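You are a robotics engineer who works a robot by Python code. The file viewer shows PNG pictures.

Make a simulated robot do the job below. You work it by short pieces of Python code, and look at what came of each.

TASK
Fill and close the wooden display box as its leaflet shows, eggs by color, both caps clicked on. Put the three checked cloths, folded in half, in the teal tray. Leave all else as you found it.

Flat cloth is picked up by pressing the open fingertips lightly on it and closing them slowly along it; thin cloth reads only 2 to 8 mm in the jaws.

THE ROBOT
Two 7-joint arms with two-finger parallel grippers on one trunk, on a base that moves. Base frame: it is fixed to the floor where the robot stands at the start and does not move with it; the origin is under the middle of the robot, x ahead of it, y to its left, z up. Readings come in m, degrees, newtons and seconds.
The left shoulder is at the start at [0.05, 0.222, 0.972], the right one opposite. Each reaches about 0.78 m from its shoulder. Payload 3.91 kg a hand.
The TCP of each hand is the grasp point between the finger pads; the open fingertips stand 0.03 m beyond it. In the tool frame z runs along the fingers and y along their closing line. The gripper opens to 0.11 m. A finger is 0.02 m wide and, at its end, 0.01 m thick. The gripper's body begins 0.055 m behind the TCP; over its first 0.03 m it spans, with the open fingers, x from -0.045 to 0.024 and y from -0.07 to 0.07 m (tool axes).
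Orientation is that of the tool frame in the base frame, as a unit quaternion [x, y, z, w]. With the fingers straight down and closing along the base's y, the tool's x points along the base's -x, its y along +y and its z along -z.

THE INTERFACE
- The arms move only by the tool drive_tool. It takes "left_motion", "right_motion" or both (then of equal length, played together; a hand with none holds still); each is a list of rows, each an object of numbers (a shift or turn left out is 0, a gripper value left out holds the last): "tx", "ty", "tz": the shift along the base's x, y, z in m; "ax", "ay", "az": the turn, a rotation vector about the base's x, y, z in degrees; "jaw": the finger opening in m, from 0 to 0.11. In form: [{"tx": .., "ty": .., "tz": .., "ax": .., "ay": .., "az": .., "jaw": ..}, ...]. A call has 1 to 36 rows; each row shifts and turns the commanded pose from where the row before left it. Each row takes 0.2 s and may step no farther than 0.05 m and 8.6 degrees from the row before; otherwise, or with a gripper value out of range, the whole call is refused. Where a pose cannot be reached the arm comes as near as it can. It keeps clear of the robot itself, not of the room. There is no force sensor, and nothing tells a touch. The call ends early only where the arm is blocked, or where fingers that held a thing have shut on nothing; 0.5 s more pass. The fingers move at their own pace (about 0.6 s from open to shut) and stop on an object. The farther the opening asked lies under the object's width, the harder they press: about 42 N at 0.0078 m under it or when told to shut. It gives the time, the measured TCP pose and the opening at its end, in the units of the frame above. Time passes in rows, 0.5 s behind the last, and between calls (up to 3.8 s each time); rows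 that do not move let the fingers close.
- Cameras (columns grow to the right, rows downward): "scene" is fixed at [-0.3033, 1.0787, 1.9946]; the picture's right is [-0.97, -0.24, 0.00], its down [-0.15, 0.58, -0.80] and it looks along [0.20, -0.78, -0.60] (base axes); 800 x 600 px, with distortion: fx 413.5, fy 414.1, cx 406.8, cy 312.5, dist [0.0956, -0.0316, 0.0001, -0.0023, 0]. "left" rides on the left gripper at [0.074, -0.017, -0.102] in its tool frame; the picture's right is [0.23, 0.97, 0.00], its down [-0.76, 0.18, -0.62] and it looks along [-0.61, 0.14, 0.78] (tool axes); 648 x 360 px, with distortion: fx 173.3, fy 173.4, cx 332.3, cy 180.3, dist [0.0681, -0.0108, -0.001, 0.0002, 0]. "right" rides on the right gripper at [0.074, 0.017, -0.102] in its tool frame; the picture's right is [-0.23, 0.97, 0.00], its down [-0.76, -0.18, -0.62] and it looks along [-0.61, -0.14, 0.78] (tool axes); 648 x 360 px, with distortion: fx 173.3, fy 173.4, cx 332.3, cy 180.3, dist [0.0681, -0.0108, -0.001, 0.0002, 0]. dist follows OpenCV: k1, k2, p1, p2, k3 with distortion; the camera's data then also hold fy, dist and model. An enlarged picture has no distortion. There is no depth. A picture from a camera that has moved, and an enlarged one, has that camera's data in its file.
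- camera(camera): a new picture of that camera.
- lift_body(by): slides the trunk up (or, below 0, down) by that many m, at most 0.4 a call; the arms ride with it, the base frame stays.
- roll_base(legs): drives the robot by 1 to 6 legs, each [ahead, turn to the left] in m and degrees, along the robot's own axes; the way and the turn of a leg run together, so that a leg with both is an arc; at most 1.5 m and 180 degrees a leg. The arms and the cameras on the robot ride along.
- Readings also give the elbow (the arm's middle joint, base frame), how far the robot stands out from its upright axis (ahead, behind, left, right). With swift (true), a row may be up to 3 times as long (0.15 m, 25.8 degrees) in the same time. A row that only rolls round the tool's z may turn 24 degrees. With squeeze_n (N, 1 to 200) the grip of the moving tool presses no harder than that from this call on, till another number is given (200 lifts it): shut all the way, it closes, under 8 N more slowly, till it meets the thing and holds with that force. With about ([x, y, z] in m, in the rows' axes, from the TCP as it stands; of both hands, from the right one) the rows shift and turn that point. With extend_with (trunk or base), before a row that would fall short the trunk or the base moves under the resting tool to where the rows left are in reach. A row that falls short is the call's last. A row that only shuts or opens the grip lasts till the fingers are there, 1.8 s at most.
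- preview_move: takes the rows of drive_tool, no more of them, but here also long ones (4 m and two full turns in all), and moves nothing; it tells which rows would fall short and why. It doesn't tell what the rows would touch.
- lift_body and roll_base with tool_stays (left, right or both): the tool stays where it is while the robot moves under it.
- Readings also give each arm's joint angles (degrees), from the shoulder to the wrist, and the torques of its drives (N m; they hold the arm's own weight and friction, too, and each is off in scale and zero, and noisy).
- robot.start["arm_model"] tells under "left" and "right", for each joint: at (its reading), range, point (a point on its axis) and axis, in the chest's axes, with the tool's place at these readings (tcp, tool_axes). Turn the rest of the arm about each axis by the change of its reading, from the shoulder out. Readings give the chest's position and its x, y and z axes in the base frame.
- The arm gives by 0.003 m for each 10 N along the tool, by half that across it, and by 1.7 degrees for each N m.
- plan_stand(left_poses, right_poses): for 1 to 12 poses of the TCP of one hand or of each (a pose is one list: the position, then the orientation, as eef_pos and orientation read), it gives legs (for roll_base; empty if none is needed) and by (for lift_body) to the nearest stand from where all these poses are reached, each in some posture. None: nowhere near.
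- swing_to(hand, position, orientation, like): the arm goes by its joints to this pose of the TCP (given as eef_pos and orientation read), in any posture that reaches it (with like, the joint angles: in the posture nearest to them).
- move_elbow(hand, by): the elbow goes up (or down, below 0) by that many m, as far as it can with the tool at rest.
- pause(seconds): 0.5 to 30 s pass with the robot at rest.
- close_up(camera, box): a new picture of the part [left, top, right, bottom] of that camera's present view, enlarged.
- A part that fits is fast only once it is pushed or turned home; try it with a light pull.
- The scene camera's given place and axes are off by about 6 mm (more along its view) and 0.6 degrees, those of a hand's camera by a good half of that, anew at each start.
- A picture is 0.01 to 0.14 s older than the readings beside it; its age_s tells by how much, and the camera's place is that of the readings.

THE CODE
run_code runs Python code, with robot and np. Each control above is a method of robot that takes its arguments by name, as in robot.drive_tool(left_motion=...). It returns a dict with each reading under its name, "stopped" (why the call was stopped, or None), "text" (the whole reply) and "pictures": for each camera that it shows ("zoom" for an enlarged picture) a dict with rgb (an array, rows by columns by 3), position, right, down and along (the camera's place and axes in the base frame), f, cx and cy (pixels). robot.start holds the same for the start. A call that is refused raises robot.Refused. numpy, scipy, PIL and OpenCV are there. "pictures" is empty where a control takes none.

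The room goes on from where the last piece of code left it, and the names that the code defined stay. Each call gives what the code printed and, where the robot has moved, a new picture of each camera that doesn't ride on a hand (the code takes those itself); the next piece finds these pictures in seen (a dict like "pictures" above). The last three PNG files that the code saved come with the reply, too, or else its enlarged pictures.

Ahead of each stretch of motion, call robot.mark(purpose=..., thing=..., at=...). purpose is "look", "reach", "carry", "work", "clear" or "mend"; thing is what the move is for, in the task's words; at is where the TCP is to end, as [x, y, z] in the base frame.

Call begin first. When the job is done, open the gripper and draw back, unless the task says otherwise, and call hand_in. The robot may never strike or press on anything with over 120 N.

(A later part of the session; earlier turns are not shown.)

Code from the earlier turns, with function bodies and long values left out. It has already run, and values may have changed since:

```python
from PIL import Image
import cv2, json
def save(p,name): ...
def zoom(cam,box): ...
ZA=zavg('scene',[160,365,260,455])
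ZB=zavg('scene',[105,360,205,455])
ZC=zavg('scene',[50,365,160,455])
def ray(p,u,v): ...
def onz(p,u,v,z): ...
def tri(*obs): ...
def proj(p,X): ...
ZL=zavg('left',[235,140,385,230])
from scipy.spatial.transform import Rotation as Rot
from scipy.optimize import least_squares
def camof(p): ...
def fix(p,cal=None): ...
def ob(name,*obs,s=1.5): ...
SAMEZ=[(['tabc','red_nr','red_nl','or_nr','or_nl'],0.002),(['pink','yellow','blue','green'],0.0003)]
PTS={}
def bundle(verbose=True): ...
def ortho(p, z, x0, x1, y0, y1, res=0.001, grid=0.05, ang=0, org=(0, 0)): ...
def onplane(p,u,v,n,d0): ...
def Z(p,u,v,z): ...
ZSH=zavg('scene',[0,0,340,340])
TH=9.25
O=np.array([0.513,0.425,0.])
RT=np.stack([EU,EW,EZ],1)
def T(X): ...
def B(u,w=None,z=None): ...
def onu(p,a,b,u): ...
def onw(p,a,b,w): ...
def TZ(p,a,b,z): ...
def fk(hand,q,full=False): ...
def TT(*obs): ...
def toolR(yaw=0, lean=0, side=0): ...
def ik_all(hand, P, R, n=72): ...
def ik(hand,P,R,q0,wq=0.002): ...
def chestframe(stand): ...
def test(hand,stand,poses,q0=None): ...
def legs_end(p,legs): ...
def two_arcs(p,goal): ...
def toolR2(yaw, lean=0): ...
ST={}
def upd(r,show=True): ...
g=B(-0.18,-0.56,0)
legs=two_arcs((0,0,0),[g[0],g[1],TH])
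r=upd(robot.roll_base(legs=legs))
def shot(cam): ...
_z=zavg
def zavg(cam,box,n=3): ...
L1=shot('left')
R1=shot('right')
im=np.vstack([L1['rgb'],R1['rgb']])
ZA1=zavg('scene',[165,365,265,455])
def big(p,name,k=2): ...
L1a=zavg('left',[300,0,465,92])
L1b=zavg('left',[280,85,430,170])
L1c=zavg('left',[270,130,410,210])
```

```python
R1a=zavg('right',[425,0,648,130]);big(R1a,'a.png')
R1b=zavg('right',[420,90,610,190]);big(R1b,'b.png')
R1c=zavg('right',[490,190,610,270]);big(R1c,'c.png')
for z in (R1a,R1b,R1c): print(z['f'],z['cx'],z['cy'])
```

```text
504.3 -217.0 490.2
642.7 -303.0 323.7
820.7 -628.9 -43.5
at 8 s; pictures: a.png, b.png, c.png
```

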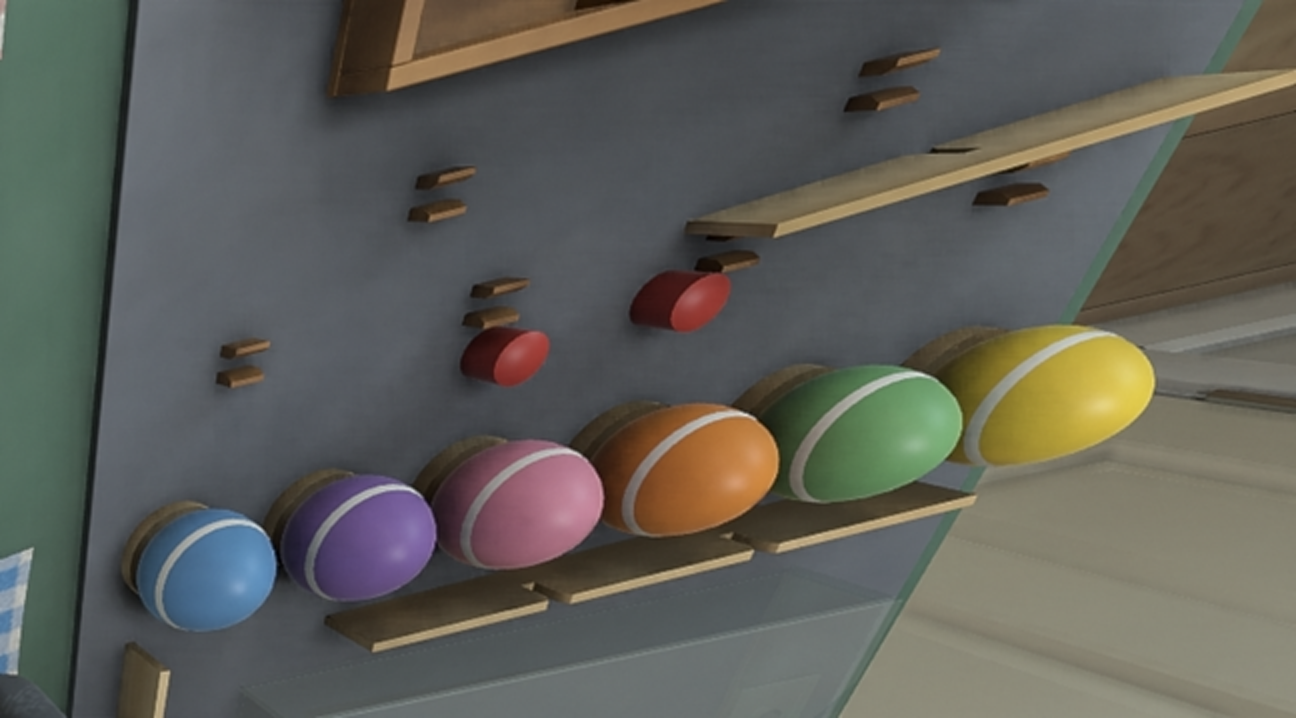

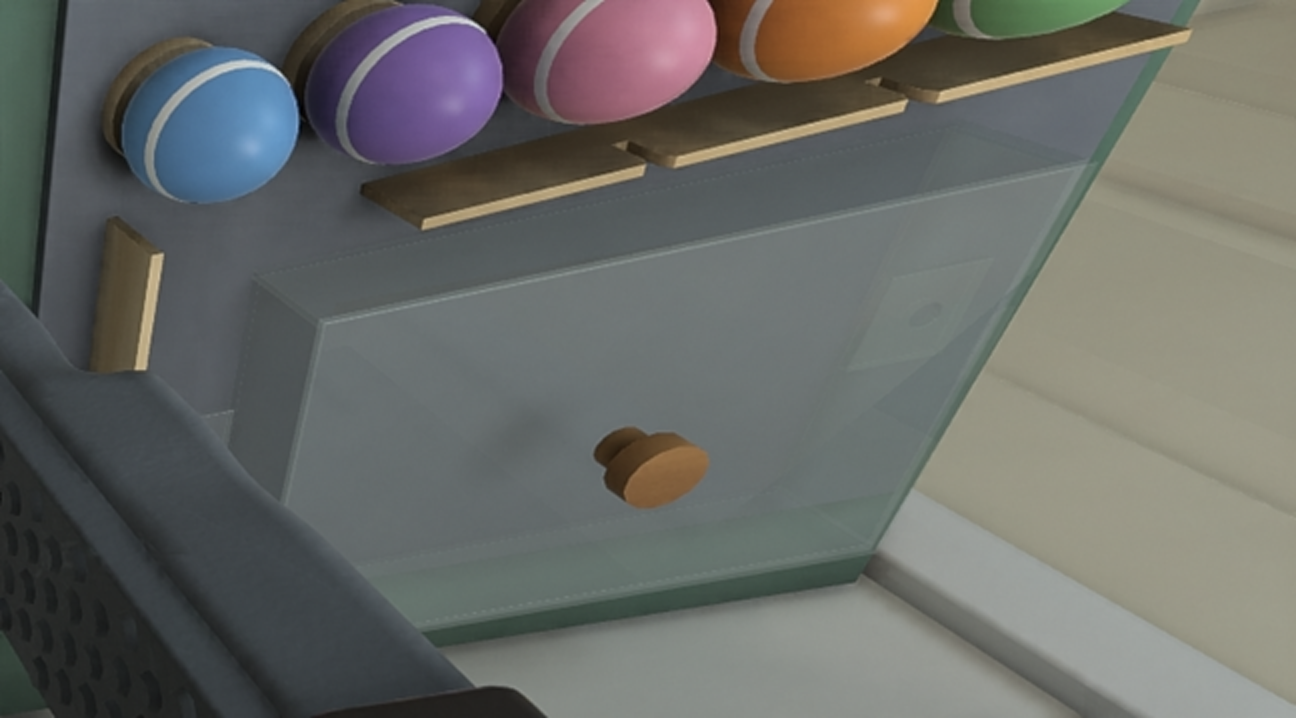

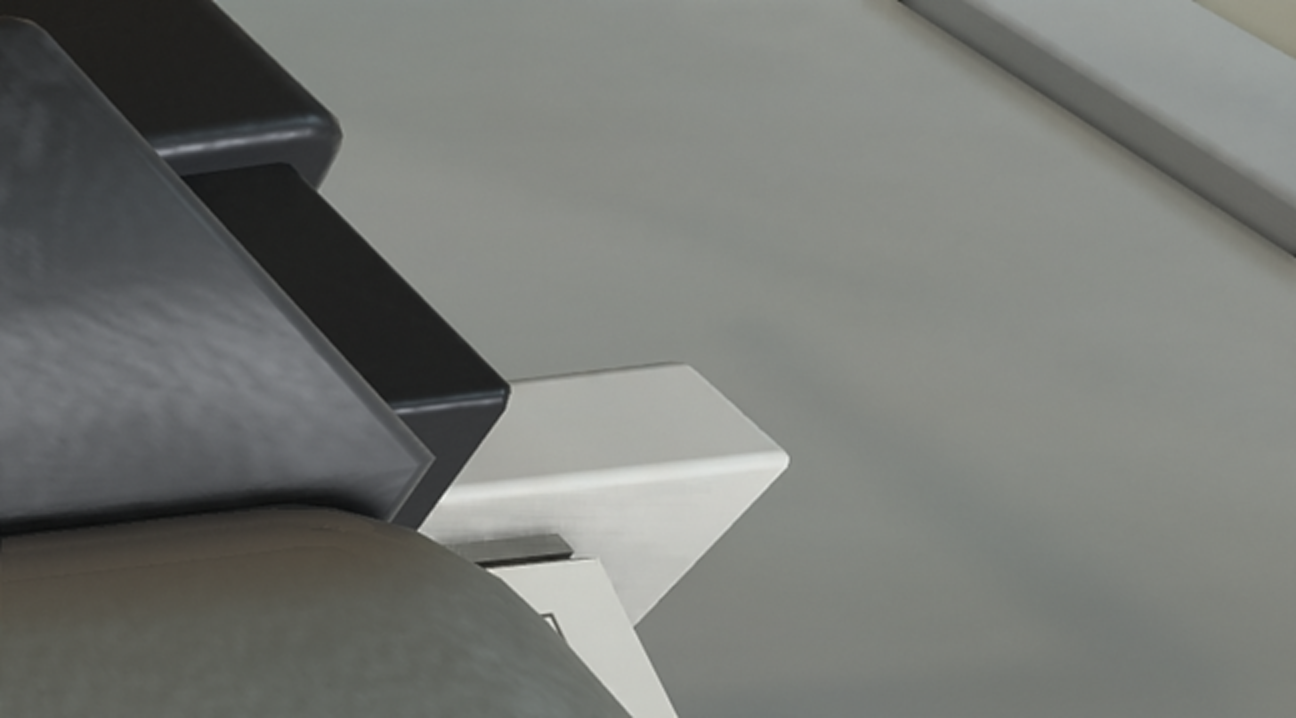

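```python
def b2(p,U,V,k=2): return (p,(U+.5)/k-.5,(V+.5)/k-.5)
ob('orange',(ZA,441,196),(ZA1,409,196),b2(L1a,316,303))
ob('purple',(ZA,380,295),(ZA1,349,295),b2(L1a,580,384))
ob('green',(ZA1,283,398),b2(L1a,826,461))
ob('pink',(ZA1,414,411),b2(L1a,968,116))
ob('blue',(ZA1,532,205));ob('yellow',(ZA1,475,304))
SAMEZ[1][0].extend(['orange','purple'])
ob('boxFR',(ZA1,366,118),b2(L1a,132,450),b2(R1a,387,91))
ob('boxFL',(ZA1,158,436),b2(L1a,906,672))
ob('capR',(ZB,520,255),(ZA1,147,231),b2(L1b,529,232),b2(R1a,522,358))
ob('capL',b2(L1b,712,260),b2(R1a,700,302))
ob('longR',b2(L1b,347,514),b2(L1c,464,147),b2(R1a,373,646),b2(R1b,422,224),(ZC,698,160),(ZB,387,178))
ob('longL',b2(L1b,953,612),b2(L1c,1098,249),b2(R1a,974,497),b2(R1b,1189,36),(ZC,479,470),(ZB,181,470))
ob('nearR',b2(L1b,746,207),b2(R1a,776,231),(ZB,499,315),(ZA1,124,293))
ob('nearL',b2(L1b,1195,289),(ZB,372,521))
ob('farN',b2(L1c,197,63),b2(L1b,91,433),b2(R1b,157,253),b2(R1a,162,671),(ZB,481,80))
ob('farF',b2(L1c,163,415),(ZB,266,67),(ZC,570,42))
ob('knob',b2(L1c,639,486),b2(R1b,666,476),(ZC,416,216),(ZB,121,233))
ob('holeL',b2(R1b,926,313),(ZC,302,498))
ob('holeR',b2(L1c,287,317),b2(L1b,178,677),(ZC,601,127))
ob('lidNR',b2(L1c,351,206),b2(R1b,319,321),(ZC,683,104))
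ob('lidNL',b2(L1c,1013,331),b2(R1b,1096,163),(ZC,437,424))
ob('lidFR',b2(L1c,301,553),(ZC,429,92))
ob('lidFL',b2(L1c,868,642),b2(R1b,878,551),(ZC,150,406))
ob('pinL',b2(L1a,1162,377),(ZA1,270,452))
ob('pinR',b2(L1a,104,25),(ZA1,498,79))
ob('shelfc',b2(R1c,789,459),(ZSH,245,553),s=3)
bundle()
for n in PTS: print(n,T(PTS[n]))
```

```text
scene [-0.3  -3.86 -6.16  0.72 -1.09 -0.03] [3.32 4.63 4.14 0.15 0.13 0.14]
left [-0.63 -1.19 -2.33 -0.21 -0.12 -0.05] [2.09 1.81 2.25 0.19 0.14 0.09]
right [ 1.08 -1.9   2.14 -0.13 -0.11 -0.09] [2.15 2.04 2.48 0.19 0.21 0.13]
blue [0.6288 0.1726 0.8034] [2.  2.2 2.4] [0.7, 0.6, 0.0]
boxFL [0.7117 0.3771 0.8212] [1.8 2.  2.7] [0.4, 0.5]
boxFR [0.7491 0.1505 0.8214] [1.9 2.1 2.5] [0.5, 0.5, 0.1]
capL [0.816  0.3024 0.8049] [1.9 2.5 3.5] [0.3, 0.3]
capR [0.8303 0.2459 0.8048] [1.9 2.1 2.7] [0.2, 0.9, 1.0, 0.3]
farF [1.0819 0.1618 0.8207] [2.8 2.4 3.6] [0.1, 0.2, 0.2]
farN [0.9401 0.1384 0.8215] [2.  2.1 2.8] [1.1, 0.6, 0.6, 1.0, 1.7]
green [0.6779 0.3292 0.8034] [1.8 2.  2.4] [1.1, 3.3, 1.9, 1.1]
holeL [0.9951 0.4572 0.7901] [2.2 2.2 3.2] [0.4, 0.3]
holeR [1.045  0.1935 0.7892] [2.5 2.3 3.5] [0.6, 0.5, 0.8]
knob [1.0184 0.3245 0.8562] [2.1 2.1 2.9] [1.0, 1.1, 0.7, 1.0]
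lf1 [0.3986 0.3541 0.9776] [1.6 1.6 1.7] [0.3]
lidFL [1.0742 0.4522 0.8332] [2.2 2.2 3.2] [0.8, 0.7, 0.2]
lidFR [1.1168 0.2267 0.8326] [2.9 2.3 3.6] [0.4, 0.3]
lidNL [0.9217 0.4233 0.8321] [2.  2.1 2.9] [1.0, 1.9, 1.3]
lidNR [0.9647 0.1976 0.8317] [2.1 2.1 2.9] [0.7, 1.3, 1.2]
longL [0.8873 0.4363 0.8219] [1.9 2.  2.9] [0.1, 0.4, 1.1, 1.1, 0.6, 0.7]
longR [0.9349 0.2254 0.822 ] [1.9 2.1 2.8] [0.3, 0.4, 1.2, 0.4, 0.4, 0.5]
matc [0.5354 0.4134 0.7854] [1.8 1.9 2.6] [0.6, 0.4, 0.8]
nearL [0.762  0.4378 0.822 ] [1.9 2.  2.8] [0.2, 0.1]
nearR [0.7944 0.2997 0.8219] [1.8 2.  2.6] [0.8, 0.8, 0.3, 0.6]
or_nl [ 0.9429 -0.1833  0.7778] [4.  4.1 3.4] [0.3, 0.4]
or_nr [ 0.979  -0.4297  0.778 ] [4.5 5.3 3.4] [0.2, 0.3]
orange [0.7018 0.184  0.8034] [1.9 2.1 2.4] [0.2, 0.4, 0.5]
pinL [0.6321 0.3832 0.8412] [1.8 2.  2.6] [0.2, 0.2]
pinR [0.6754 0.119  0.8414] [1.9 2.1 2.6] [0.3, 0.4]
pink [0.6049 0.318  0.8034] [1.8 2.  2.4] [0.6, 0.3, 0.8, 0.5, 0.6]
purple [0.6894 0.2572 0.8034] [1.8 2.  2.4] [0.4, 0.4, 0.1]
red_nl [0.6051 0.0234 0.7781] [2.5 2.4 2.9] [0.8, 0.5]
red_nr [ 0.6411 -0.2238  0.7783] [3.  3.8 3.3] [0.5, 0.2, 0.7]
rf1 [0.4027 0.0319 0.9554] [1.7 1.8 1.8] [0.4]
rf2 [ 0.4029 -0.0879  0.9552] [1.7 1.8 1.8] [0.7]
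shelfc [0.9707 0.1567 1.123 ] [3.9 4.6 3.1] [0.3, 2.6]
tabc [0.5137 0.4252 0.7771] [1.7 1.9 2.5] [0.2, 0.4, 0.4]
yellow [0.617  0.2454 0.8034] [1.8 2.  2.4] [0.4, 0.4, 0.3, 0.4]
blue [ 0.0737 -0.2678  0.8034]
green [ 0.1474 -0.1211  0.8034]
lf1 [-0.1243 -0.0516  0.9776]
matc [ 0.0202 -0.0151  0.7854]
or_nl [ 0.3266 -0.6695  0.7778]
or_nr [ 0.3225 -0.9185  0.778 ]
pink [ 0.0735 -0.1204  0.8034]
red_nl [ 0.0263 -0.4111  0.7781]
red_nr [ 0.0221 -0.661   0.7783]
rf1 [-0.172  -0.3703  0.9554]
rf2 [-0.1911 -0.4885  0.9552]
tabc [0.0007 0.0001 0.7771]
yellow [ 0.0737 -0.1939  0.8034]
boxFL [ 0.1885 -0.0792  0.8212]
boxFR [ 0.1889 -0.3089  0.8214]
capL [ 0.2794 -0.1698  0.8049]
capR [ 0.2844 -0.2278  0.8048]
farF [ 0.5192 -0.3512  0.8207]
farN [ 0.3755 -0.3515  0.8215]
holeL [ 0.481  -0.0457  0.7901]
holeR [ 0.4879 -0.314   0.7892]
knob [ 0.4826 -0.1804  0.8562]
lidFL [ 0.5583 -0.0633  0.8332]
lidFR [ 0.5641 -0.2928  0.8326]
lidNL [ 0.4031 -0.0673  0.8321]
lidNR [ 0.4093 -0.2971  0.8317]
longL [ 0.3712 -0.049   0.8219]
longR [ 0.3844 -0.2648  0.822 ]
nearL [ 0.2478 -0.0274  0.822 ]
nearR [ 0.2576 -0.1689  0.8219]
orange [ 0.1476 -0.2682  0.8034]
pinL [ 0.1108 -0.0604  0.8412]
pinR [ 0.1111 -0.3281  0.8414]
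purple [ 0.1472 -0.194   0.8034]
shelfc [ 0.4086 -0.3384  1.123 ]
at 8 s; pictures: none, as the robot has not moved
```

```python
EGGC=['yellow','green','orange','pink','purple','blue']
def eggpts(u,w,zc,a,bt,bb,n=24,m=36):
    t=np.linspace(-np.pi/2,np.pi/2,n);r=a*np.cos(t);z=zc+np.where(t>0,bt,bb)*np.sin(t)
    ph=np.linspace(0,2*np.pi,m,endpoint=False)
    P=np.stack([u+np.outer(r,np.cos(ph)),w+np.outer(r,np.sin(ph)),np.repeat(z[:,None],m,1)],-1).reshape(-1,3)
    return P@RT.T+O
HUE={'yellow':(25,6),'green':(58,18),'orange':(13,5),'pink':(170,9),'purple':(136,12),'blue':(104,9)}
def eggmask(p,col,c):
    hsv=cv2.cvtColor(cv2.GaussianBlur(p['rgb'],(3,3),0),cv2.COLOR_RGB2HSV).astype(int)
    h,dh=HUE[col];d=np.abs((hsv[...,0]-h+90)%180-90)
    smin={'yellow':150,'orange':165,'green':70,'pink':60,'purple':70,'blue':85}[col]
    m=((d<=dh)&(hsv[...,1]>smin)&(hsv[...,2]>60)).astype(np.uint8)
    hull=cv2.convexHull(proj(fix(p),eggpts(c[0],c[1],0.82,0.028,0.042,0.03)).astype(np.int32))
    roi=np.zeros_like(m);cv2.fillConvexPoly(roi,hull,1)
    m=cv2.morphologyEx(m*roi,cv2.MORPH_OPEN,np.ones((3,3),np.uint8))
    ys,xs=np.nonzero(m);return cv2.convexHull(np.stack([xs,ys],1))[:,0,:].astype(float)
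E0={c:np.array([0.335,-0.045-0.06*i]) for i,c in enumerate(EGGC)}
DIRS=np.stack([np.cos(np.linspace(0,2*np.pi,24,endpoint=False)),np.sin(np.linspace(0,2*np.pi,24,endpoint=False))])
def fiteggs(views):
    H={(i,c):(eggmask(p,c,E0[c])@DIRS).max(0)+0.5 for i,p in enumerate(views) for c in EGGC}
    F=[fix(p) for p in views]
    def f(x):
        r=[]
        for j,c in enumerate(EGGC):
            P=eggpts(x[4+2*j],x[5+2*j],*x[:4])
            for i,p in enumerate(F): r+=list((proj(p,P)@DIRS).max(0)-H[(i,c)])
        return np.array(r)
    s=least_squares(f,np.r_[0.818,0.022,0.033,0.026,np.concatenate([E0[c] for c in EGGC])],loss='cauchy',f_scale=0.7,x_scale=1e-3)
    return s.x
x=fiteggs([L1b,R1a,ZB]);print(x[:4],x[4:].reshape(-1,2))
ESH=x[:4];EP={c:x[4+2*j:6+2*j] for j,c in enumerate(EGGC)}
def overlay(p,polys,name=None,k=2,col=(255,0,0),closed=True):
    im=cv2.resize(p['rgb'],None,fx=k,fy=k,interpolation=cv2.INTER_CUBIC)
    for P in polys:
        uv=(proj(fix(p),P)+.5)*k-.5
        if len(P)>200: uv=cv2.convexHull(uv.astype(np.float32))[:,0]
        if len(P)==1: cv2.drawMarker(im,tuple(np.round(uv[0]).astype(int)),col,cv2.MARKER_CROSS,9,1)
        else: cv2.polylines(im,[np.round(uv*16).astype(np.int32)],closed,col,1,cv2.LINE_AA,4)
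    if name: Image.fromarray(im).save(name)
    return im
_=overlay(L1b,[eggpts(*EP[c],*ESH) for c in EGGC],'a.png');_=overlay(R1a,[eggpts(*EP[c],*ESH) for c in EGGC],'b.png')
```

```text
[0.8159 0.0219 0.0351 0.0234] [[ 0.3356 -0.0494]
 [ 0.3357 -0.107 ]
 [ 0.3359 -0.1649]
 [ 0.3349 -0.2229]
 [ 0.3355 -0.2808]
 [ 0.3355 -0.3389]]
at 8 s; pictures: a.png, b.png
```

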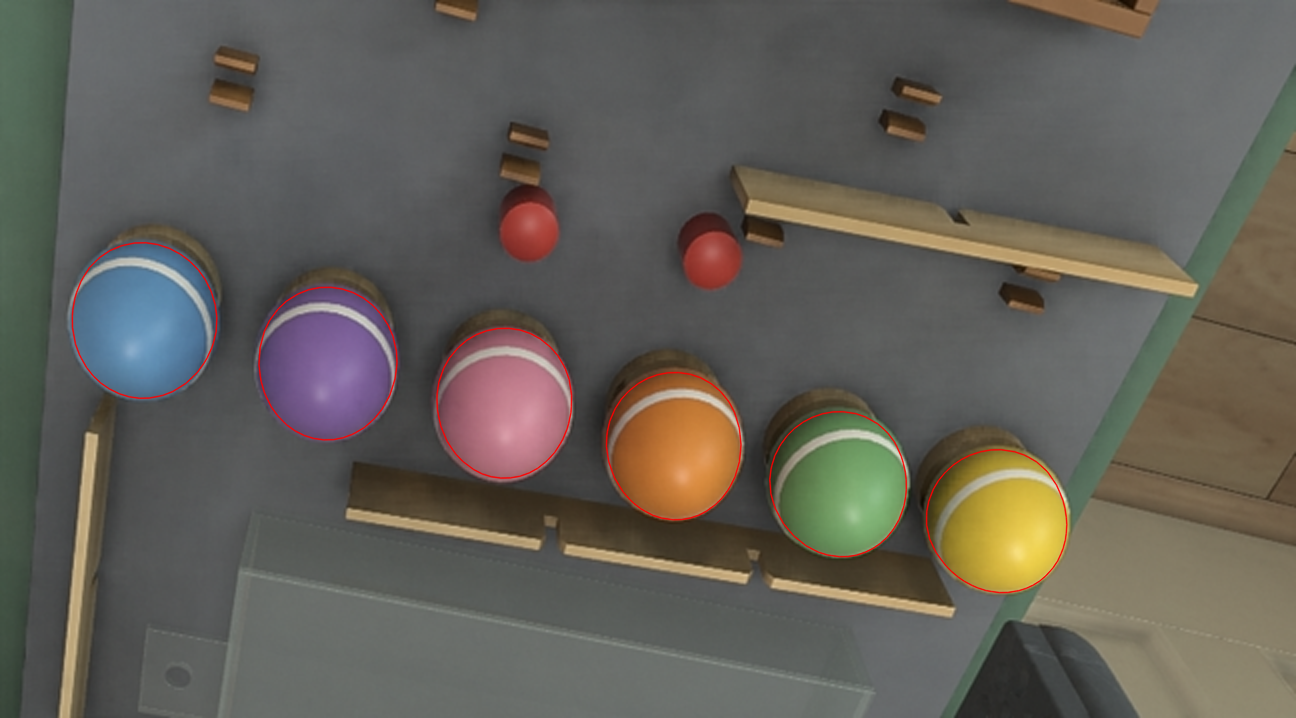

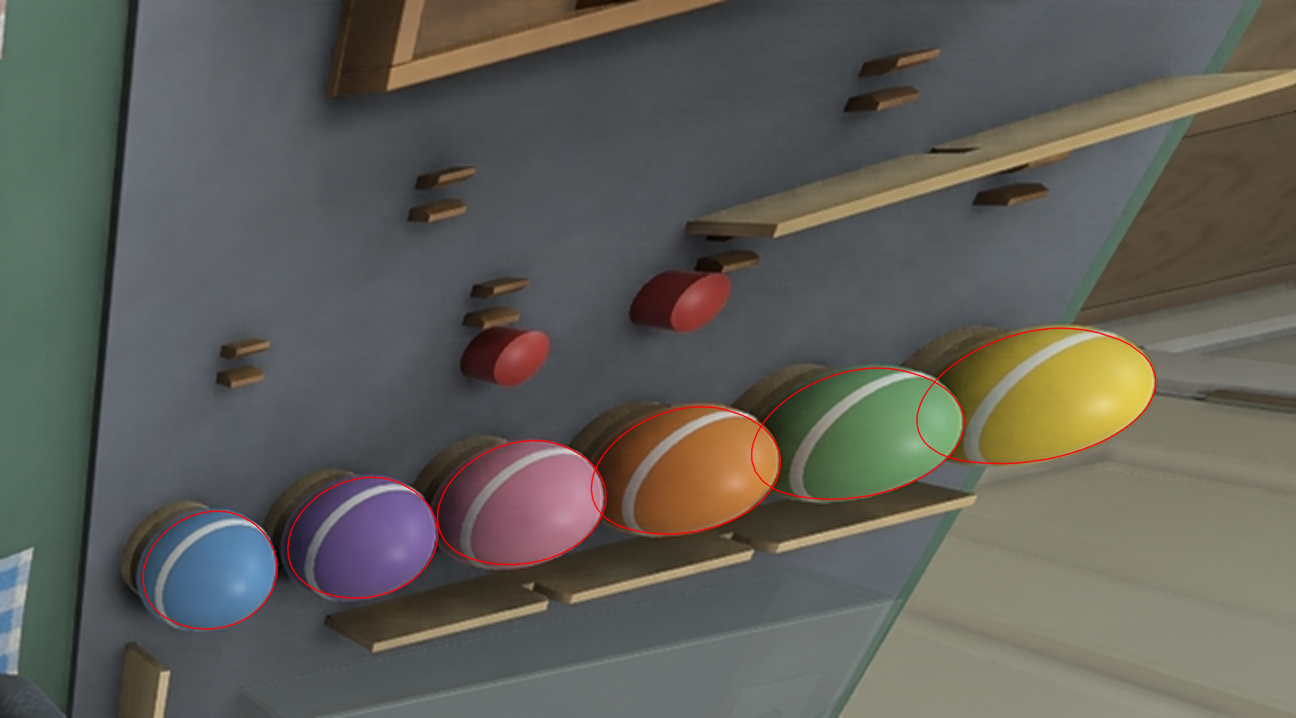

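```python
from scipy.spatial.transform import Slerp
def meas(h): return np.array(ST[h+'_eef_pos'],float),Rot.from_quat(ST[h+'_orientation']).as_matrix()
CMD={h:meas(h) for h in ('left','right')}
JAW={'left':0.11,'right':0.11}
def dense(start,wps,blend=0.04,vmax=0.045,amax=7.5):
    # wps: list of (pos_T,R or None,jaw or None[,v]); returns positions, rotations, jaws and cost along a rounded path
    P=[start[0]];Rs=[start[1]];J=[start[2]];V=[]
    for w in wps:
        P.append(B(w[0]));Rs.append(Rs[-1] if w[1] is None else w[1]);J.append(J[-1] if w[2] is None else w[2]);V.append(w[3] if len(w)>3 else vmax)
    P=np.array(P);n=len(P)-1
    t=np.linspace(0,n,n*200+1);i=np.minimum(t.astype(int),n-1);fr=t-i
    X=P[i]+(P[i+1]-P[i])*fr[:,None]
    L=np.linalg.norm(np.diff(P,axis=0),axis=1)
    for k in range(1,n):
        if L[k-1]<1e-6 or L[k]<1e-6: continue
        b=min(blend,0.5*L[k-1],0.5*L[k]);f0=b/L[k-1];f1=b/L[k]
        m=(t>k-f0)&(t<k+f1)
        s=np.where(t[m]<k,0.5*(t[m]-(k-f0))/f0,0.5+0.5*(t[m]-k)/f1)[:,None]
        A=P[k]+(P[k-1]-P[k])*f0;C=P[k]+(P[k+1]-P[k])*f1
        X[m]=(1-s)**2*A+2*s*(1-s)*P[k]+s*s*C
    RR=Slerp(np.arange(n+1),Rot.from_matrix(np.array(Rs)))(t)
    JJ=np.interp(t,np.arange(n+1),J)
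    dl=np.linalg.norm(np.diff(X,axis=0),axis=1);da=np.degrees((RR[1:]*RR[:-1].inv()).magnitude())
    c=np.maximum(dl/np.array(V)[i[:-1]],da/amax)+1e-7
    return t,X,RR,JJ,c
def ease(C,nmin=1):
    N=max(nmin,int(np.ceil(C+ (1.5 if C>2 else 0.3))))
    v=np.ones(N)
    if N>=4: v[0]=0.45;v[-1]=0.3;v[-2]=0.75
    elif N==3: v[-1]=0.6
    elif N==2: v[-1]=0.7
    return np.r_[0,np.cumsum(v)/v.sum()]*C
def mkrows(paths,nmin=1,**kw):
    D={h:dense((*CMD[h],JAW[h]),w,**kw) for h,w in paths.items()}
    c=np.max([d[4] for d in D.values()],0);cs=np.r_[0,np.cumsum(c)]
    s=ease(cs[-1],nmin);out={};ends={}
    for h,(t,X,RR,JJ,_) in D.items():
        ts=np.interp(s,cs,t);Xs=np.stack([np.interp(ts,t,X[:,k]) for k in range(3)],1)
        Rs=Slerp(t,RR)(np.clip(ts,0,t[-1]));Js=np.interp(ts,t,JJ);rows=[]
        for k in range(1,len(s)):
            d=Xs[k]-Xs[k-1];rv=np.degrees((Rs[k]*Rs[k-1].inv()).as_rotvec())
            row=dict(tx=d[0],ty=d[1],tz=d[2],ax=rv[0],ay=rv[1],az=rv[2])
            if abs(Js[k]-Js[k-1])>1e-6: row['jaw']=float(np.clip(Js[k],0,0.11))
            rows.append({a:round(float(b),6) for a,b in row.items()})
        out[h+'_motion']=rows;ends[h]=(Xs[-1],Rs[-1].as_matrix(),Js[-1])
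    return out,ends
def err(h):
    p,R=meas(h);return ((p-CMD[h][0])@RT*1e3).round(1),(np.degrees(Rot.from_matrix(R@CMD[h][1].T).as_rotvec())@RT).round(2)
def go(left=None,right=None,check=True,extra={},dry=False,tail=[],**kw):
    paths={h:w for h,w in (('left',left),('right',right)) if w}
    rows,ends=mkrows(paths,**kw)
    for k in rows: rows[k]=rows[k]+[dict(a) for a in tail]
    n=len(list(rows.values())[0])
    if check or dry:
        pv=robot.preview_move(**{k:v[:36] for k,v in rows.items()})
        if dry or not pv.get('every row is in reach'):
            print('PREVIEW',n,pv['text'])
            if dry: return None
            raise RuntimeError('not in reach')
    for a in range(0,n,36):
        r=robot.drive_tool(**{k:v[a:a+36] for k,v in rows.items()},**extra);upd(r,False)
        if r['stopped']: break
    for h,(p,R,j) in ends.items():
        CMD[h]=(p,R);JAW[h]=j
        for a in tail:
            if 'jaw' in a: JAW[h]=a['jaw']
        print(h,n,'rows; T',T(meas(h)[0]),'err',*err(h),'gap',r[h+'_finger_gap'],'q',np.round(r[h+'_joint angles'],0),'tq',r[h+'_joint torques'])
    if r['stopped']:
        print('STOPPED',r['stopped'],r['text'])
        for h in ends: CMD[h]=meas(h)
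        raise RuntimeError('stopped')
    return r
def grip(h,jaw,n=1,**extra):
    hs=('left','right') if h=='both' else (h,)
    r=robot.drive_tool(**{a+'_motion':[{'jaw':jaw}]+[{}]*(n-1) for a in hs},**extra);upd(r,False)
    for a in hs:
        JAW[a]=jaw;print(a,'gap',r[a+'_finger_gap'],'T',T(meas(a)[0]),'err',*err(a),r['stopped'])
    return r
robot.mark(purpose='reach',thing='long divider of the display box',at=list(B(0.3767,-0.139,0.836)))
r=go(left=[((0.3767,-0.139,0.905),toolR(93.5),0.016)])
L2=shot('left');big(L2,'a.png')
```

```text
PREVIEW 14 every row is in reach
Traceback (most recent call last):
  File "code22", line 81, in <module>
    r=go(left=[((0.3767,-0.139,0.905),toolR(93.5),0.016)])
  File "code22", line 60, in go
    raise RuntimeError('not in reach')
RuntimeError: not in reach
at 8 s; pictures: scene
```

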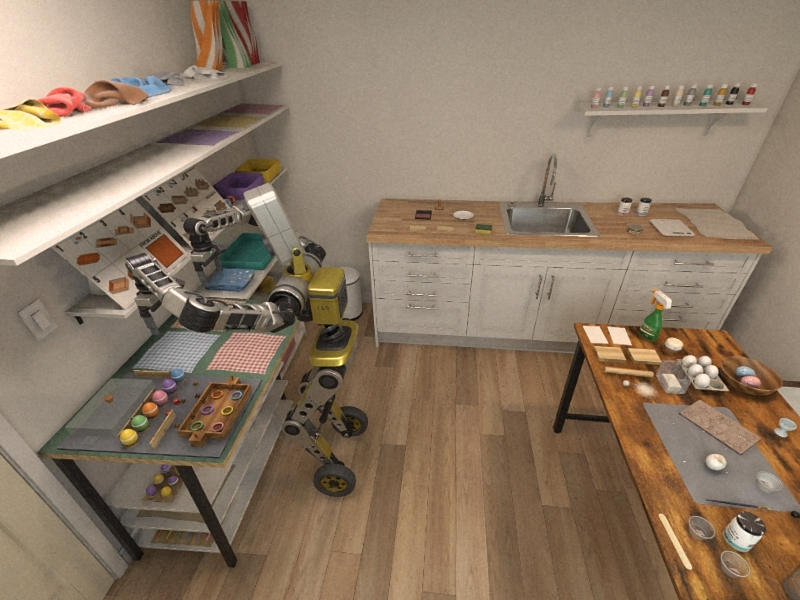

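```python
def go(left=None,right=None,check=True,extra={},dry=False,tail=[],**kw):
    paths={h:w for h,w in (('left',left),('right',right)) if w}
    rows,ends=mkrows(paths,**kw)
    for k in rows: rows[k]=rows[k]+[dict(a) for a in tail]
    n=len(list(rows.values())[0])
    if check or dry:
        pv=robot.preview_move(**{k:v[:36] for k,v in rows.items()})
        if dry or 'every row is in reach' not in pv['text']:
            print('PREVIEW',n,pv['text'])
            if dry: return None
            raise RuntimeError('not in reach')
    for a in range(0,n,36):
        r=robot.drive_tool(**{k:v[a:a+36] for k,v in rows.items()},**extra);upd(r,False)
        if r['stopped']: break
    for h,(p,R,j) in ends.items():
        CMD[h]=(p,R);JAW[h]=j
        for a in tail:
            if 'jaw' in a: JAW[h]=a['jaw']
        print(h,n,'rows; T',T(meas(h)[0]),'err',*err(h),'gap',r[h+'_finger_gap'],'q',np.round(r[h+'_joint angles'],0),'tq',r[h+'_joint torques'])
    if r['stopped']:
        print('STOPPED',r['stopped'],r['text'])
        for h in ends: CMD[h]=meas(h)
        raise RuntimeError('stopped')
    return r
go(left=[((0.3767,-0.139,0.905),toolR(93.5),0.016),((0.3767,-0.139,0.836),None,None)],dry=True)
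r=go(left=[((0.3767,-0.139,0.905),toolR(93.5),0.016)])
print(r['text'])
L2=shot('left');big(L2,'a.png')
```

```text
PREVIEW 16 every row is in reach
left 14 rows; T [ 0.3765 -0.1388  0.9057] err [-0.2  0.2  0.7] [-0.24  0.09  0.32] gap 0.0152 q [  99.   43. -123.   51.  -67.   74.  -84.] tq [13.25, -1.66, 4.24, -2.42, -0.16, -0.02, 0.12]
clock: 11.0
left_eef_pos: [0.9069, 0.3485, 0.9057]
left_orientation: [0.783, -0.622, 0.001, 0.002]
left_finger_gap: 0.0152
left_joint angles: [99.4, 42.6, -123.0, 51.1, -67.0, 74.3, -83.6]
left_joint torques: [13.25, -1.66, 4.24, -2.42, -0.16, -0.02, 0.12]
left_elbow: [0.632, 0.299, 1.166]
right_eef_pos: [0.8295, -0.118, 1.1535]
right_orientation: [-0.085, 0.996, 0.0, 0.0]
right_finger_gap: 0.1099
right_joint angles: [121.8, 18.2, -92.3, 88.0, -59.9, 98.4, -108.4]
right_joint torques: [11.1, 1.97, 4.96, -2.7, -0.01, 0.05, 0.03]
right_elbow: [0.77, -0.396, 1.291]
left joints allow a turn about the tool's z of: [90.0, -260.0]
trunk travel left (down, up): [-0.382, 0.101]
robot x, y, heading: [0.4242, -0.1547, 9.6]
stands out: [0.62, 0.29, 0.48, 0.36]
chest position: [0.4273, -0.1545, 1.1394]
chest axes: [[0.9852, 0.1715, 0.0], [-0.1715, 0.9852, 0.0], [0.0, 0.0, 1.0]]
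at 11 s; pictures: scene, a.png
```

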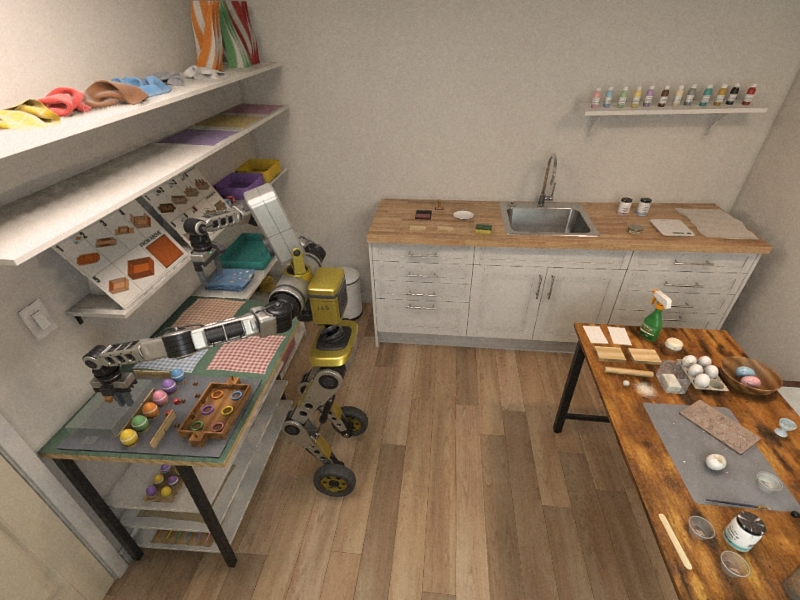

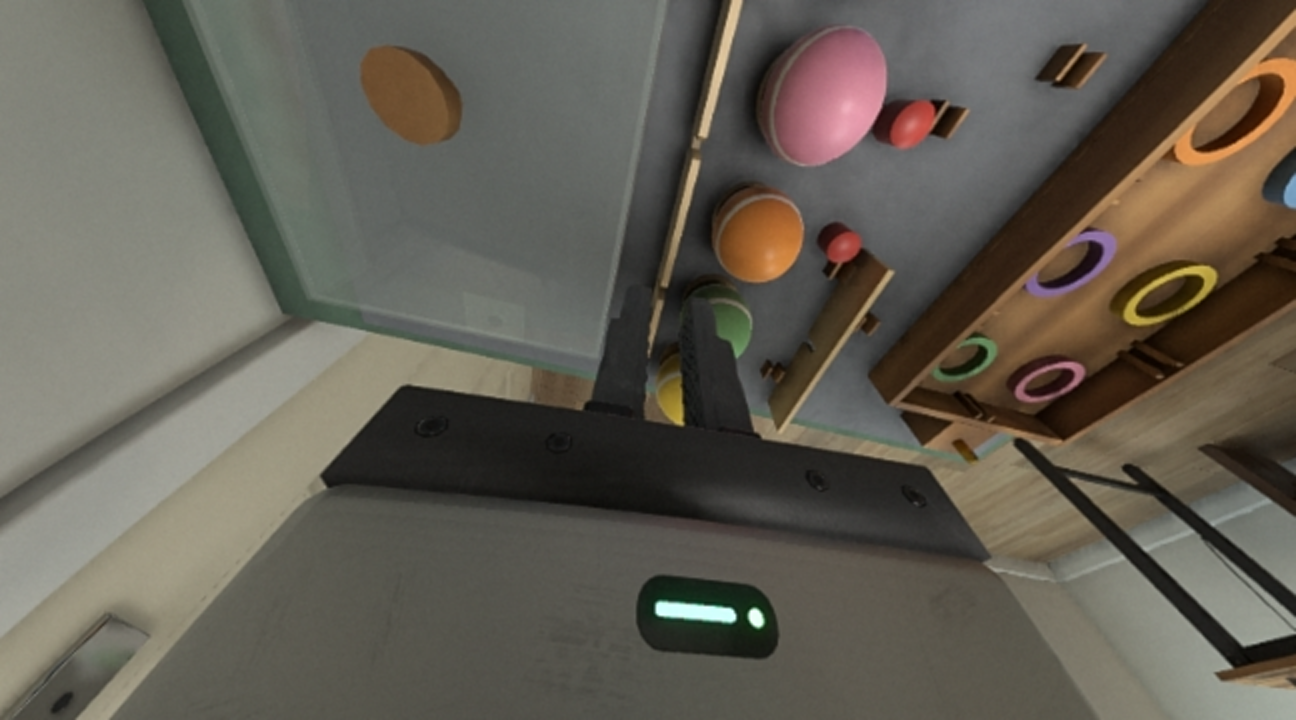

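```python
L2a=zavg('left',[280,40,500,165]);big(L2a,'a.png')
L2b=zavg('left',[270,125,440,220]);big(L2b,'b.png')
L2c=zavg('left',[420,100,640,240]);big(L2c,'c.png')
L2d=zavg('left',[160,10,330,185])
for n in ('capR','capL','nearR','nearL','green','pink','purple','yellow','pinL','boxFL'):
    print(n,[((proj(fix(p),PTS[n])[0]+.5)*2-.5).round(0) for p in (L2a,L2b,L2c)])
```

```text
capR [array([1026.,  129.]), array([1372., -442.]), array([ 305., -184.])]
capL [array([845., 469.]), array([1143.,  -10.]), array([146., 115.])]
nearR [array([976., 539.]), array([1310.,   79.]), array([262., 177.])]
nearL [array([ 663., 1015.]), array([911., 684.]), array([-14., 595.])]
green [array([1184.,  799.]), array([1573.,  410.]), array([444., 406.])]
pink [array([1407.,  865.]), array([1858.,  494.]), array([641., 463.])]
purple [array([1457.,  538.]), array([1922.,   78.]), array([685., 176.])]
yellow [array([1708.,  629.]), array([2240.,  193.]), array([905., 256.])]
pinL [array([1208., 1092.]), array([1604.,  782.]), array([465., 663.])]
boxFL [array([970., 929.]), array([1302.,  575.]), array([256., 520.])]
at 11 s; pictures: a.png, b.png, c.png
```

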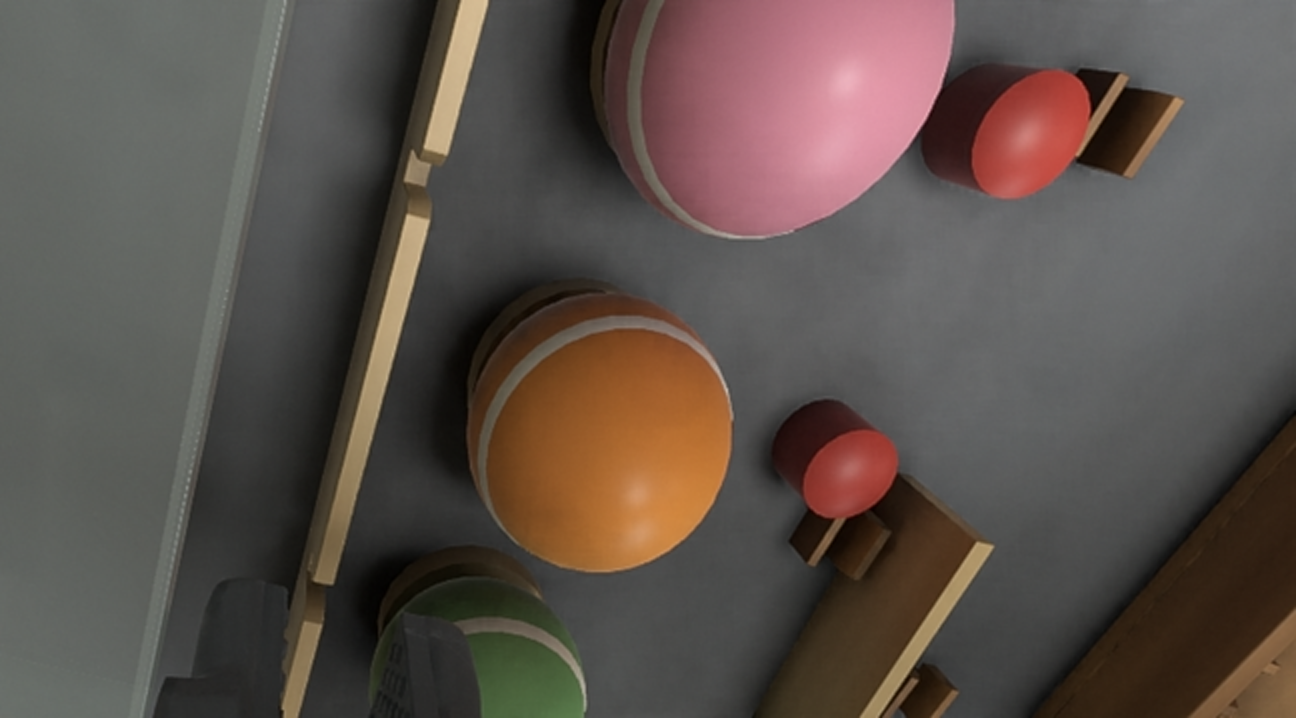

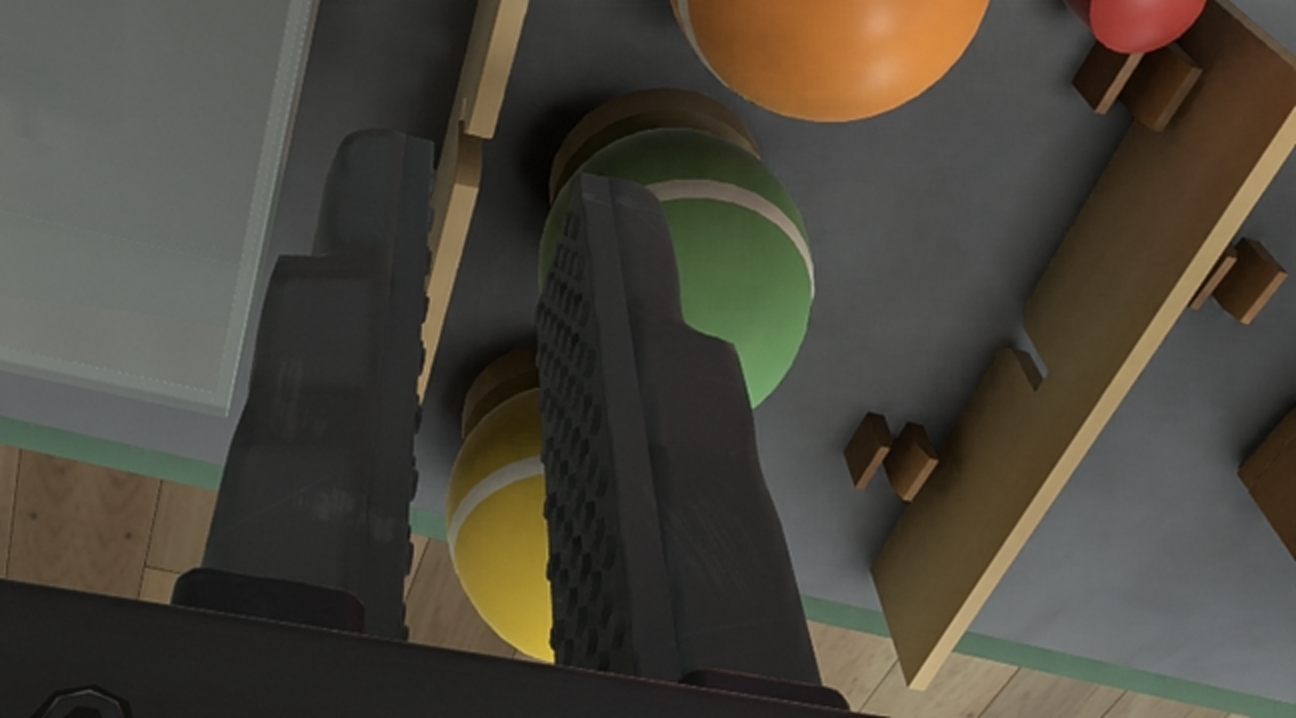

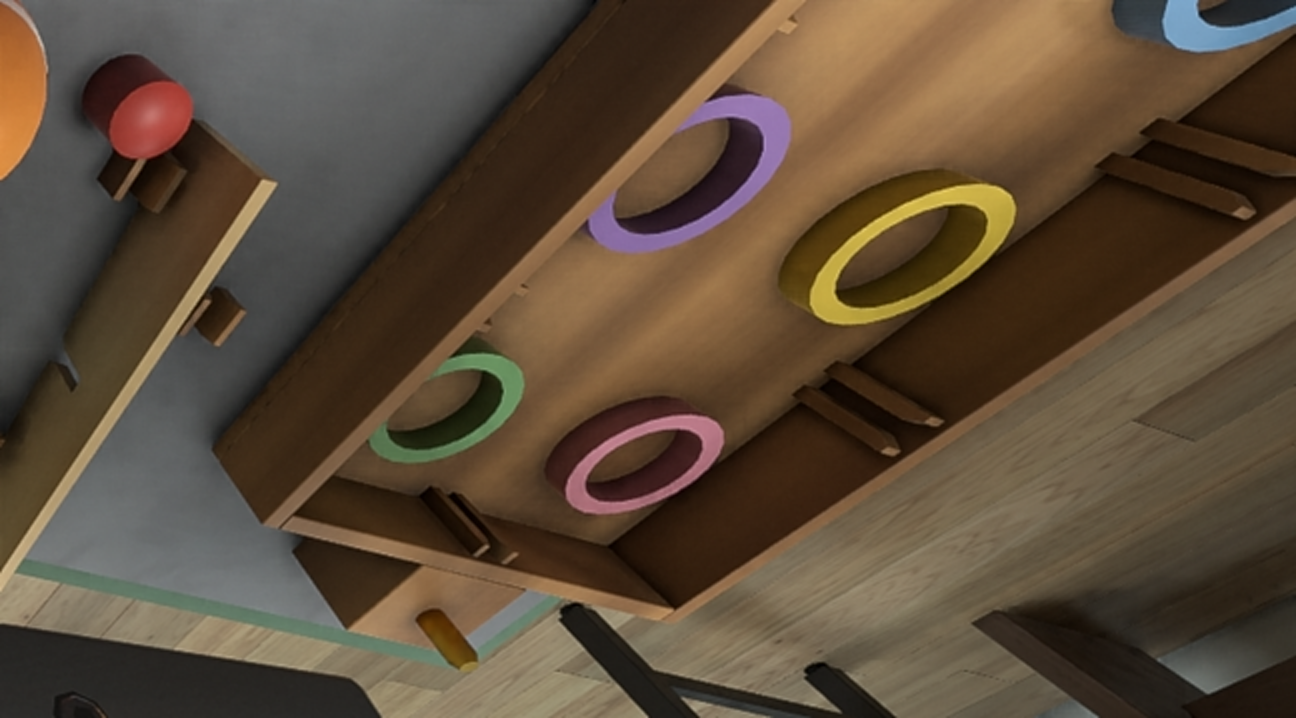

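```python
ob('capR',b2(L2a,1031,134));ob('capL',b2(L2a,850,474),b2(L2c,151,119));ob('nearR',b2(L2a,985,543),b2(L2c,269,181))
ob('nearL',b2(L2b,917,687));ob('lidNL',b2(L2b,227,415))
ob('green',b2(L2c,447,407));ob('pink',b2(L2c,645,465));ob('yellow',b2(L2c,912,254));ob('purple',b2(L2c,689,173));ob('pinL',b2(L2c,468,666));ob('boxFL',b2(L2c,262,523))
ob('boxNL',b2(L2c,672,621),(ZA1,445,458),(ZL,458,183));
ob('knob',(L2,205.3,47),s=0.7)
bundle()
def toolpts(h,pts,pose=None):
    p,R=pose or meas(h);return p+np.array(pts)@R.T
def fingers(h,pose=None,gap=None):
    g=(gap or ST[h+'_finger_gap'])/2;out=[]
    for s in (-1,1):
        out.append(toolpts(h,[[0.01,s*g,-0.03],[0.01,s*g,0.03],[-0.01,s*g,0.03],[-0.01,s*g,-0.03]],pose))
        out.append(toolpts(h,[[0.01,s*g,0.03],[0.01,s*(g+0.01),0.03],[0.01,s*(g+0.01),0.015],[0.01,s*g,0.015]],pose))
    return out
def plate(a,b,z0,z1,t=0.004):
    a=np.array(a[:2]);b=np.array(b[:2]);d=(b-a)/np.linalg.norm(b-a);n=np.array([-d[1],d[0]])*t/2
    return [np.array([B(*(a+n),z),B(*(b+n),z),B(*(b-n),z),B(*(a-n),z)]) for z in (z0,z1)]
dl=plate(T(PTS['longL']),T(PTS['longR']),0.787,PTS['longL'][2])
_=overlay(L2b,fingers('left')+dl,'a.png');_=overlay(L2a,fingers('left')+dl,'b.png')
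for n in ('longL','longR','nearL','nearR','pinL','pinR','boxFL','boxFR','boxNL','matc'): print(n,T(PTS[n]))
```

```text
scene [-1.29 -3.95 -5.81  0.71 -1.03  0.  ] [2.83 4.24 3.49 0.13 0.12 0.13]
left [-0.89 -1.38 -2.84 -0.12 -0.14 -0.01] [0.88 1.47 1.52 0.13 0.11 0.07]
right [ 0.15 -1.8   1.7   0.   -0.11 -0.06] [1.49 1.89 1.97 0.17 0.17 0.11]
blue [0.6278 0.172  0.8033] [0.9 0.8 1.9] [0.7, 0.5, 0.1]
boxFL [0.7107 0.3765 0.8217] [0.7 0.6 2. ] [0.6, 0.7, 0.4]
boxFR [0.748  0.1499 0.8216] [0.8 0.7 2.1] [0.6, 0.7, 0.2]
boxNL [0.5571 0.3512 0.8215] [0.7 0.6 2. ] [0.1, 0.3, 0.3]
capL [0.815  0.3021 0.805 ] [0.7 0.5 2.2] [0.7, 0.4, 0.4, 0.1]
capR [0.8292 0.2453 0.8048] [0.7 0.5 2.1] [0.6, 1.0, 1.1, 0.4, 0.5]
farF [1.0804 0.1609 0.8209] [2.1 1.2 3.1] [0.1, 0.2, 0.2]
farN [0.9389 0.1376 0.8216] [1.  0.7 2.4] [1.2, 0.7, 0.6, 1.0, 1.9]
green [0.6771 0.3286 0.8033] [0.6 0.5 1.9] [0.8, 3.5, 2.2, 1.3, 0.5]
holeL [0.9939 0.4562 0.7904] [1.  0.9 2.5] [0.5, 0.3]
holeR [1.0436 0.1926 0.7893] [1.7 0.9 3. ] [0.6, 0.5, 0.7]
knob [1.0172 0.3231 0.856 ] [0.9 0.7 2.4] [0.6, 1.8, 1.1, 1.2, 0.8]
lf1 [0.3983 0.3538 0.9776] [1.5 1.5 1.7] [0.8]
lidFL [1.0731 0.4511 0.8334] [1.1 0.9 2.5] [0.9, 0.6, 0.1]
lidFR [1.1153 0.2257 0.8328] [2.2 1.1 3.1] [0.4, 0.3]
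lidNL [0.9207 0.4226 0.8327] [0.7 0.7 2.2] [1.6, 1.5, 1.8, 1.1]
lidNR [0.9635 0.1967 0.8318] [1.  0.8 2.4] [0.7, 1.2, 1.0]
longL [0.8862 0.4354 0.8222] [0.7 0.6 2.2] [0.2, 0.2, 1.0, 1.1, 0.6, 0.7]
longR [0.9338 0.2246 0.8222] [0.8 0.6 2.3] [0.4, 0.5, 1.2, 0.4, 0.3, 0.5]
matc [0.5346 0.4128 0.7856] [0.7 0.6 2. ] [0.4, 0.1, 0.7]
nearL [0.7612 0.4371 0.8223] [0.6 0.6 2. ] [0.3, 0.2, 0.4]
nearR [0.7932 0.2991 0.8224] [0.6 0.5 2. ] [1.2, 0.6, 0.4, 0.6, 0.3, 0.5]
or_nl [ 0.9414 -0.184   0.7776] [3.4 3.2 3.1] [0.4, 0.6]
or_nr [ 0.9771 -0.4303  0.7777] [3.8 4.4 3.1] [0.3, 0.4]
orange [0.7008 0.1833 0.8034] [0.8 0.7 1.9] [0.3, 0.4, 0.5]
pinL [0.6313 0.3828 0.8414] [0.6 0.6 2. ] [0.2, 0.6, 0.8]
pinR [0.6743 0.1184 0.8414] [0.8 0.8 2.2] [0.3, 0.5]
pink [0.604  0.3174 0.8034] [0.6 0.5 1.9] [0.9, 0.4, 0.6, 0.8, 0.5, 0.3]
purple [0.6887 0.2563 0.8033] [0.7 0.5 1.9] [0.4, 0.5, 0.9, 1.3]
red_nl [0.604  0.0227 0.7779] [1.9 1.2 2.7] [0.8, 0.5]
red_nr [ 0.6397 -0.2243  0.7782] [2.3 2.7 3. ] [0.5, 0.2, 0.6]
rf1 [0.4023 0.0316 0.9553] [1.6 1.7 1.7] [0.5]
rf2 [ 0.4024 -0.0881  0.9551] [1.6 1.8 1.8] [0.2]
shelfc [0.97   0.1555 1.1231] [3.6 4.3 2.9] [0.4, 2.8]
tabc [0.513  0.4247 0.7773] [0.7 0.6 2. ] [0.1, 0.4, 0.3]
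yellow [0.6161 0.2445 0.8034] [0.7 0.6 1.9] [0.9, 0.5, 0.6, 0.5, 1.1]
longL [ 0.3701 -0.0497  0.8222]
longR [ 0.3831 -0.2655  0.8222]
nearL [ 0.2469 -0.0279  0.8223]
nearR [ 0.2563 -0.1693  0.8224]
pinL [ 0.11   -0.0607  0.8414]
pinR [ 0.11   -0.3286  0.8414]
boxFL [ 0.1874 -0.0797  0.8217]
boxFR [ 0.1877 -0.3093  0.8216]
boxNL [ 0.0316 -0.0799  0.8215]
matc [ 0.0194 -0.0155  0.7856]
at 11 s; pictures: a.png, b.png
```

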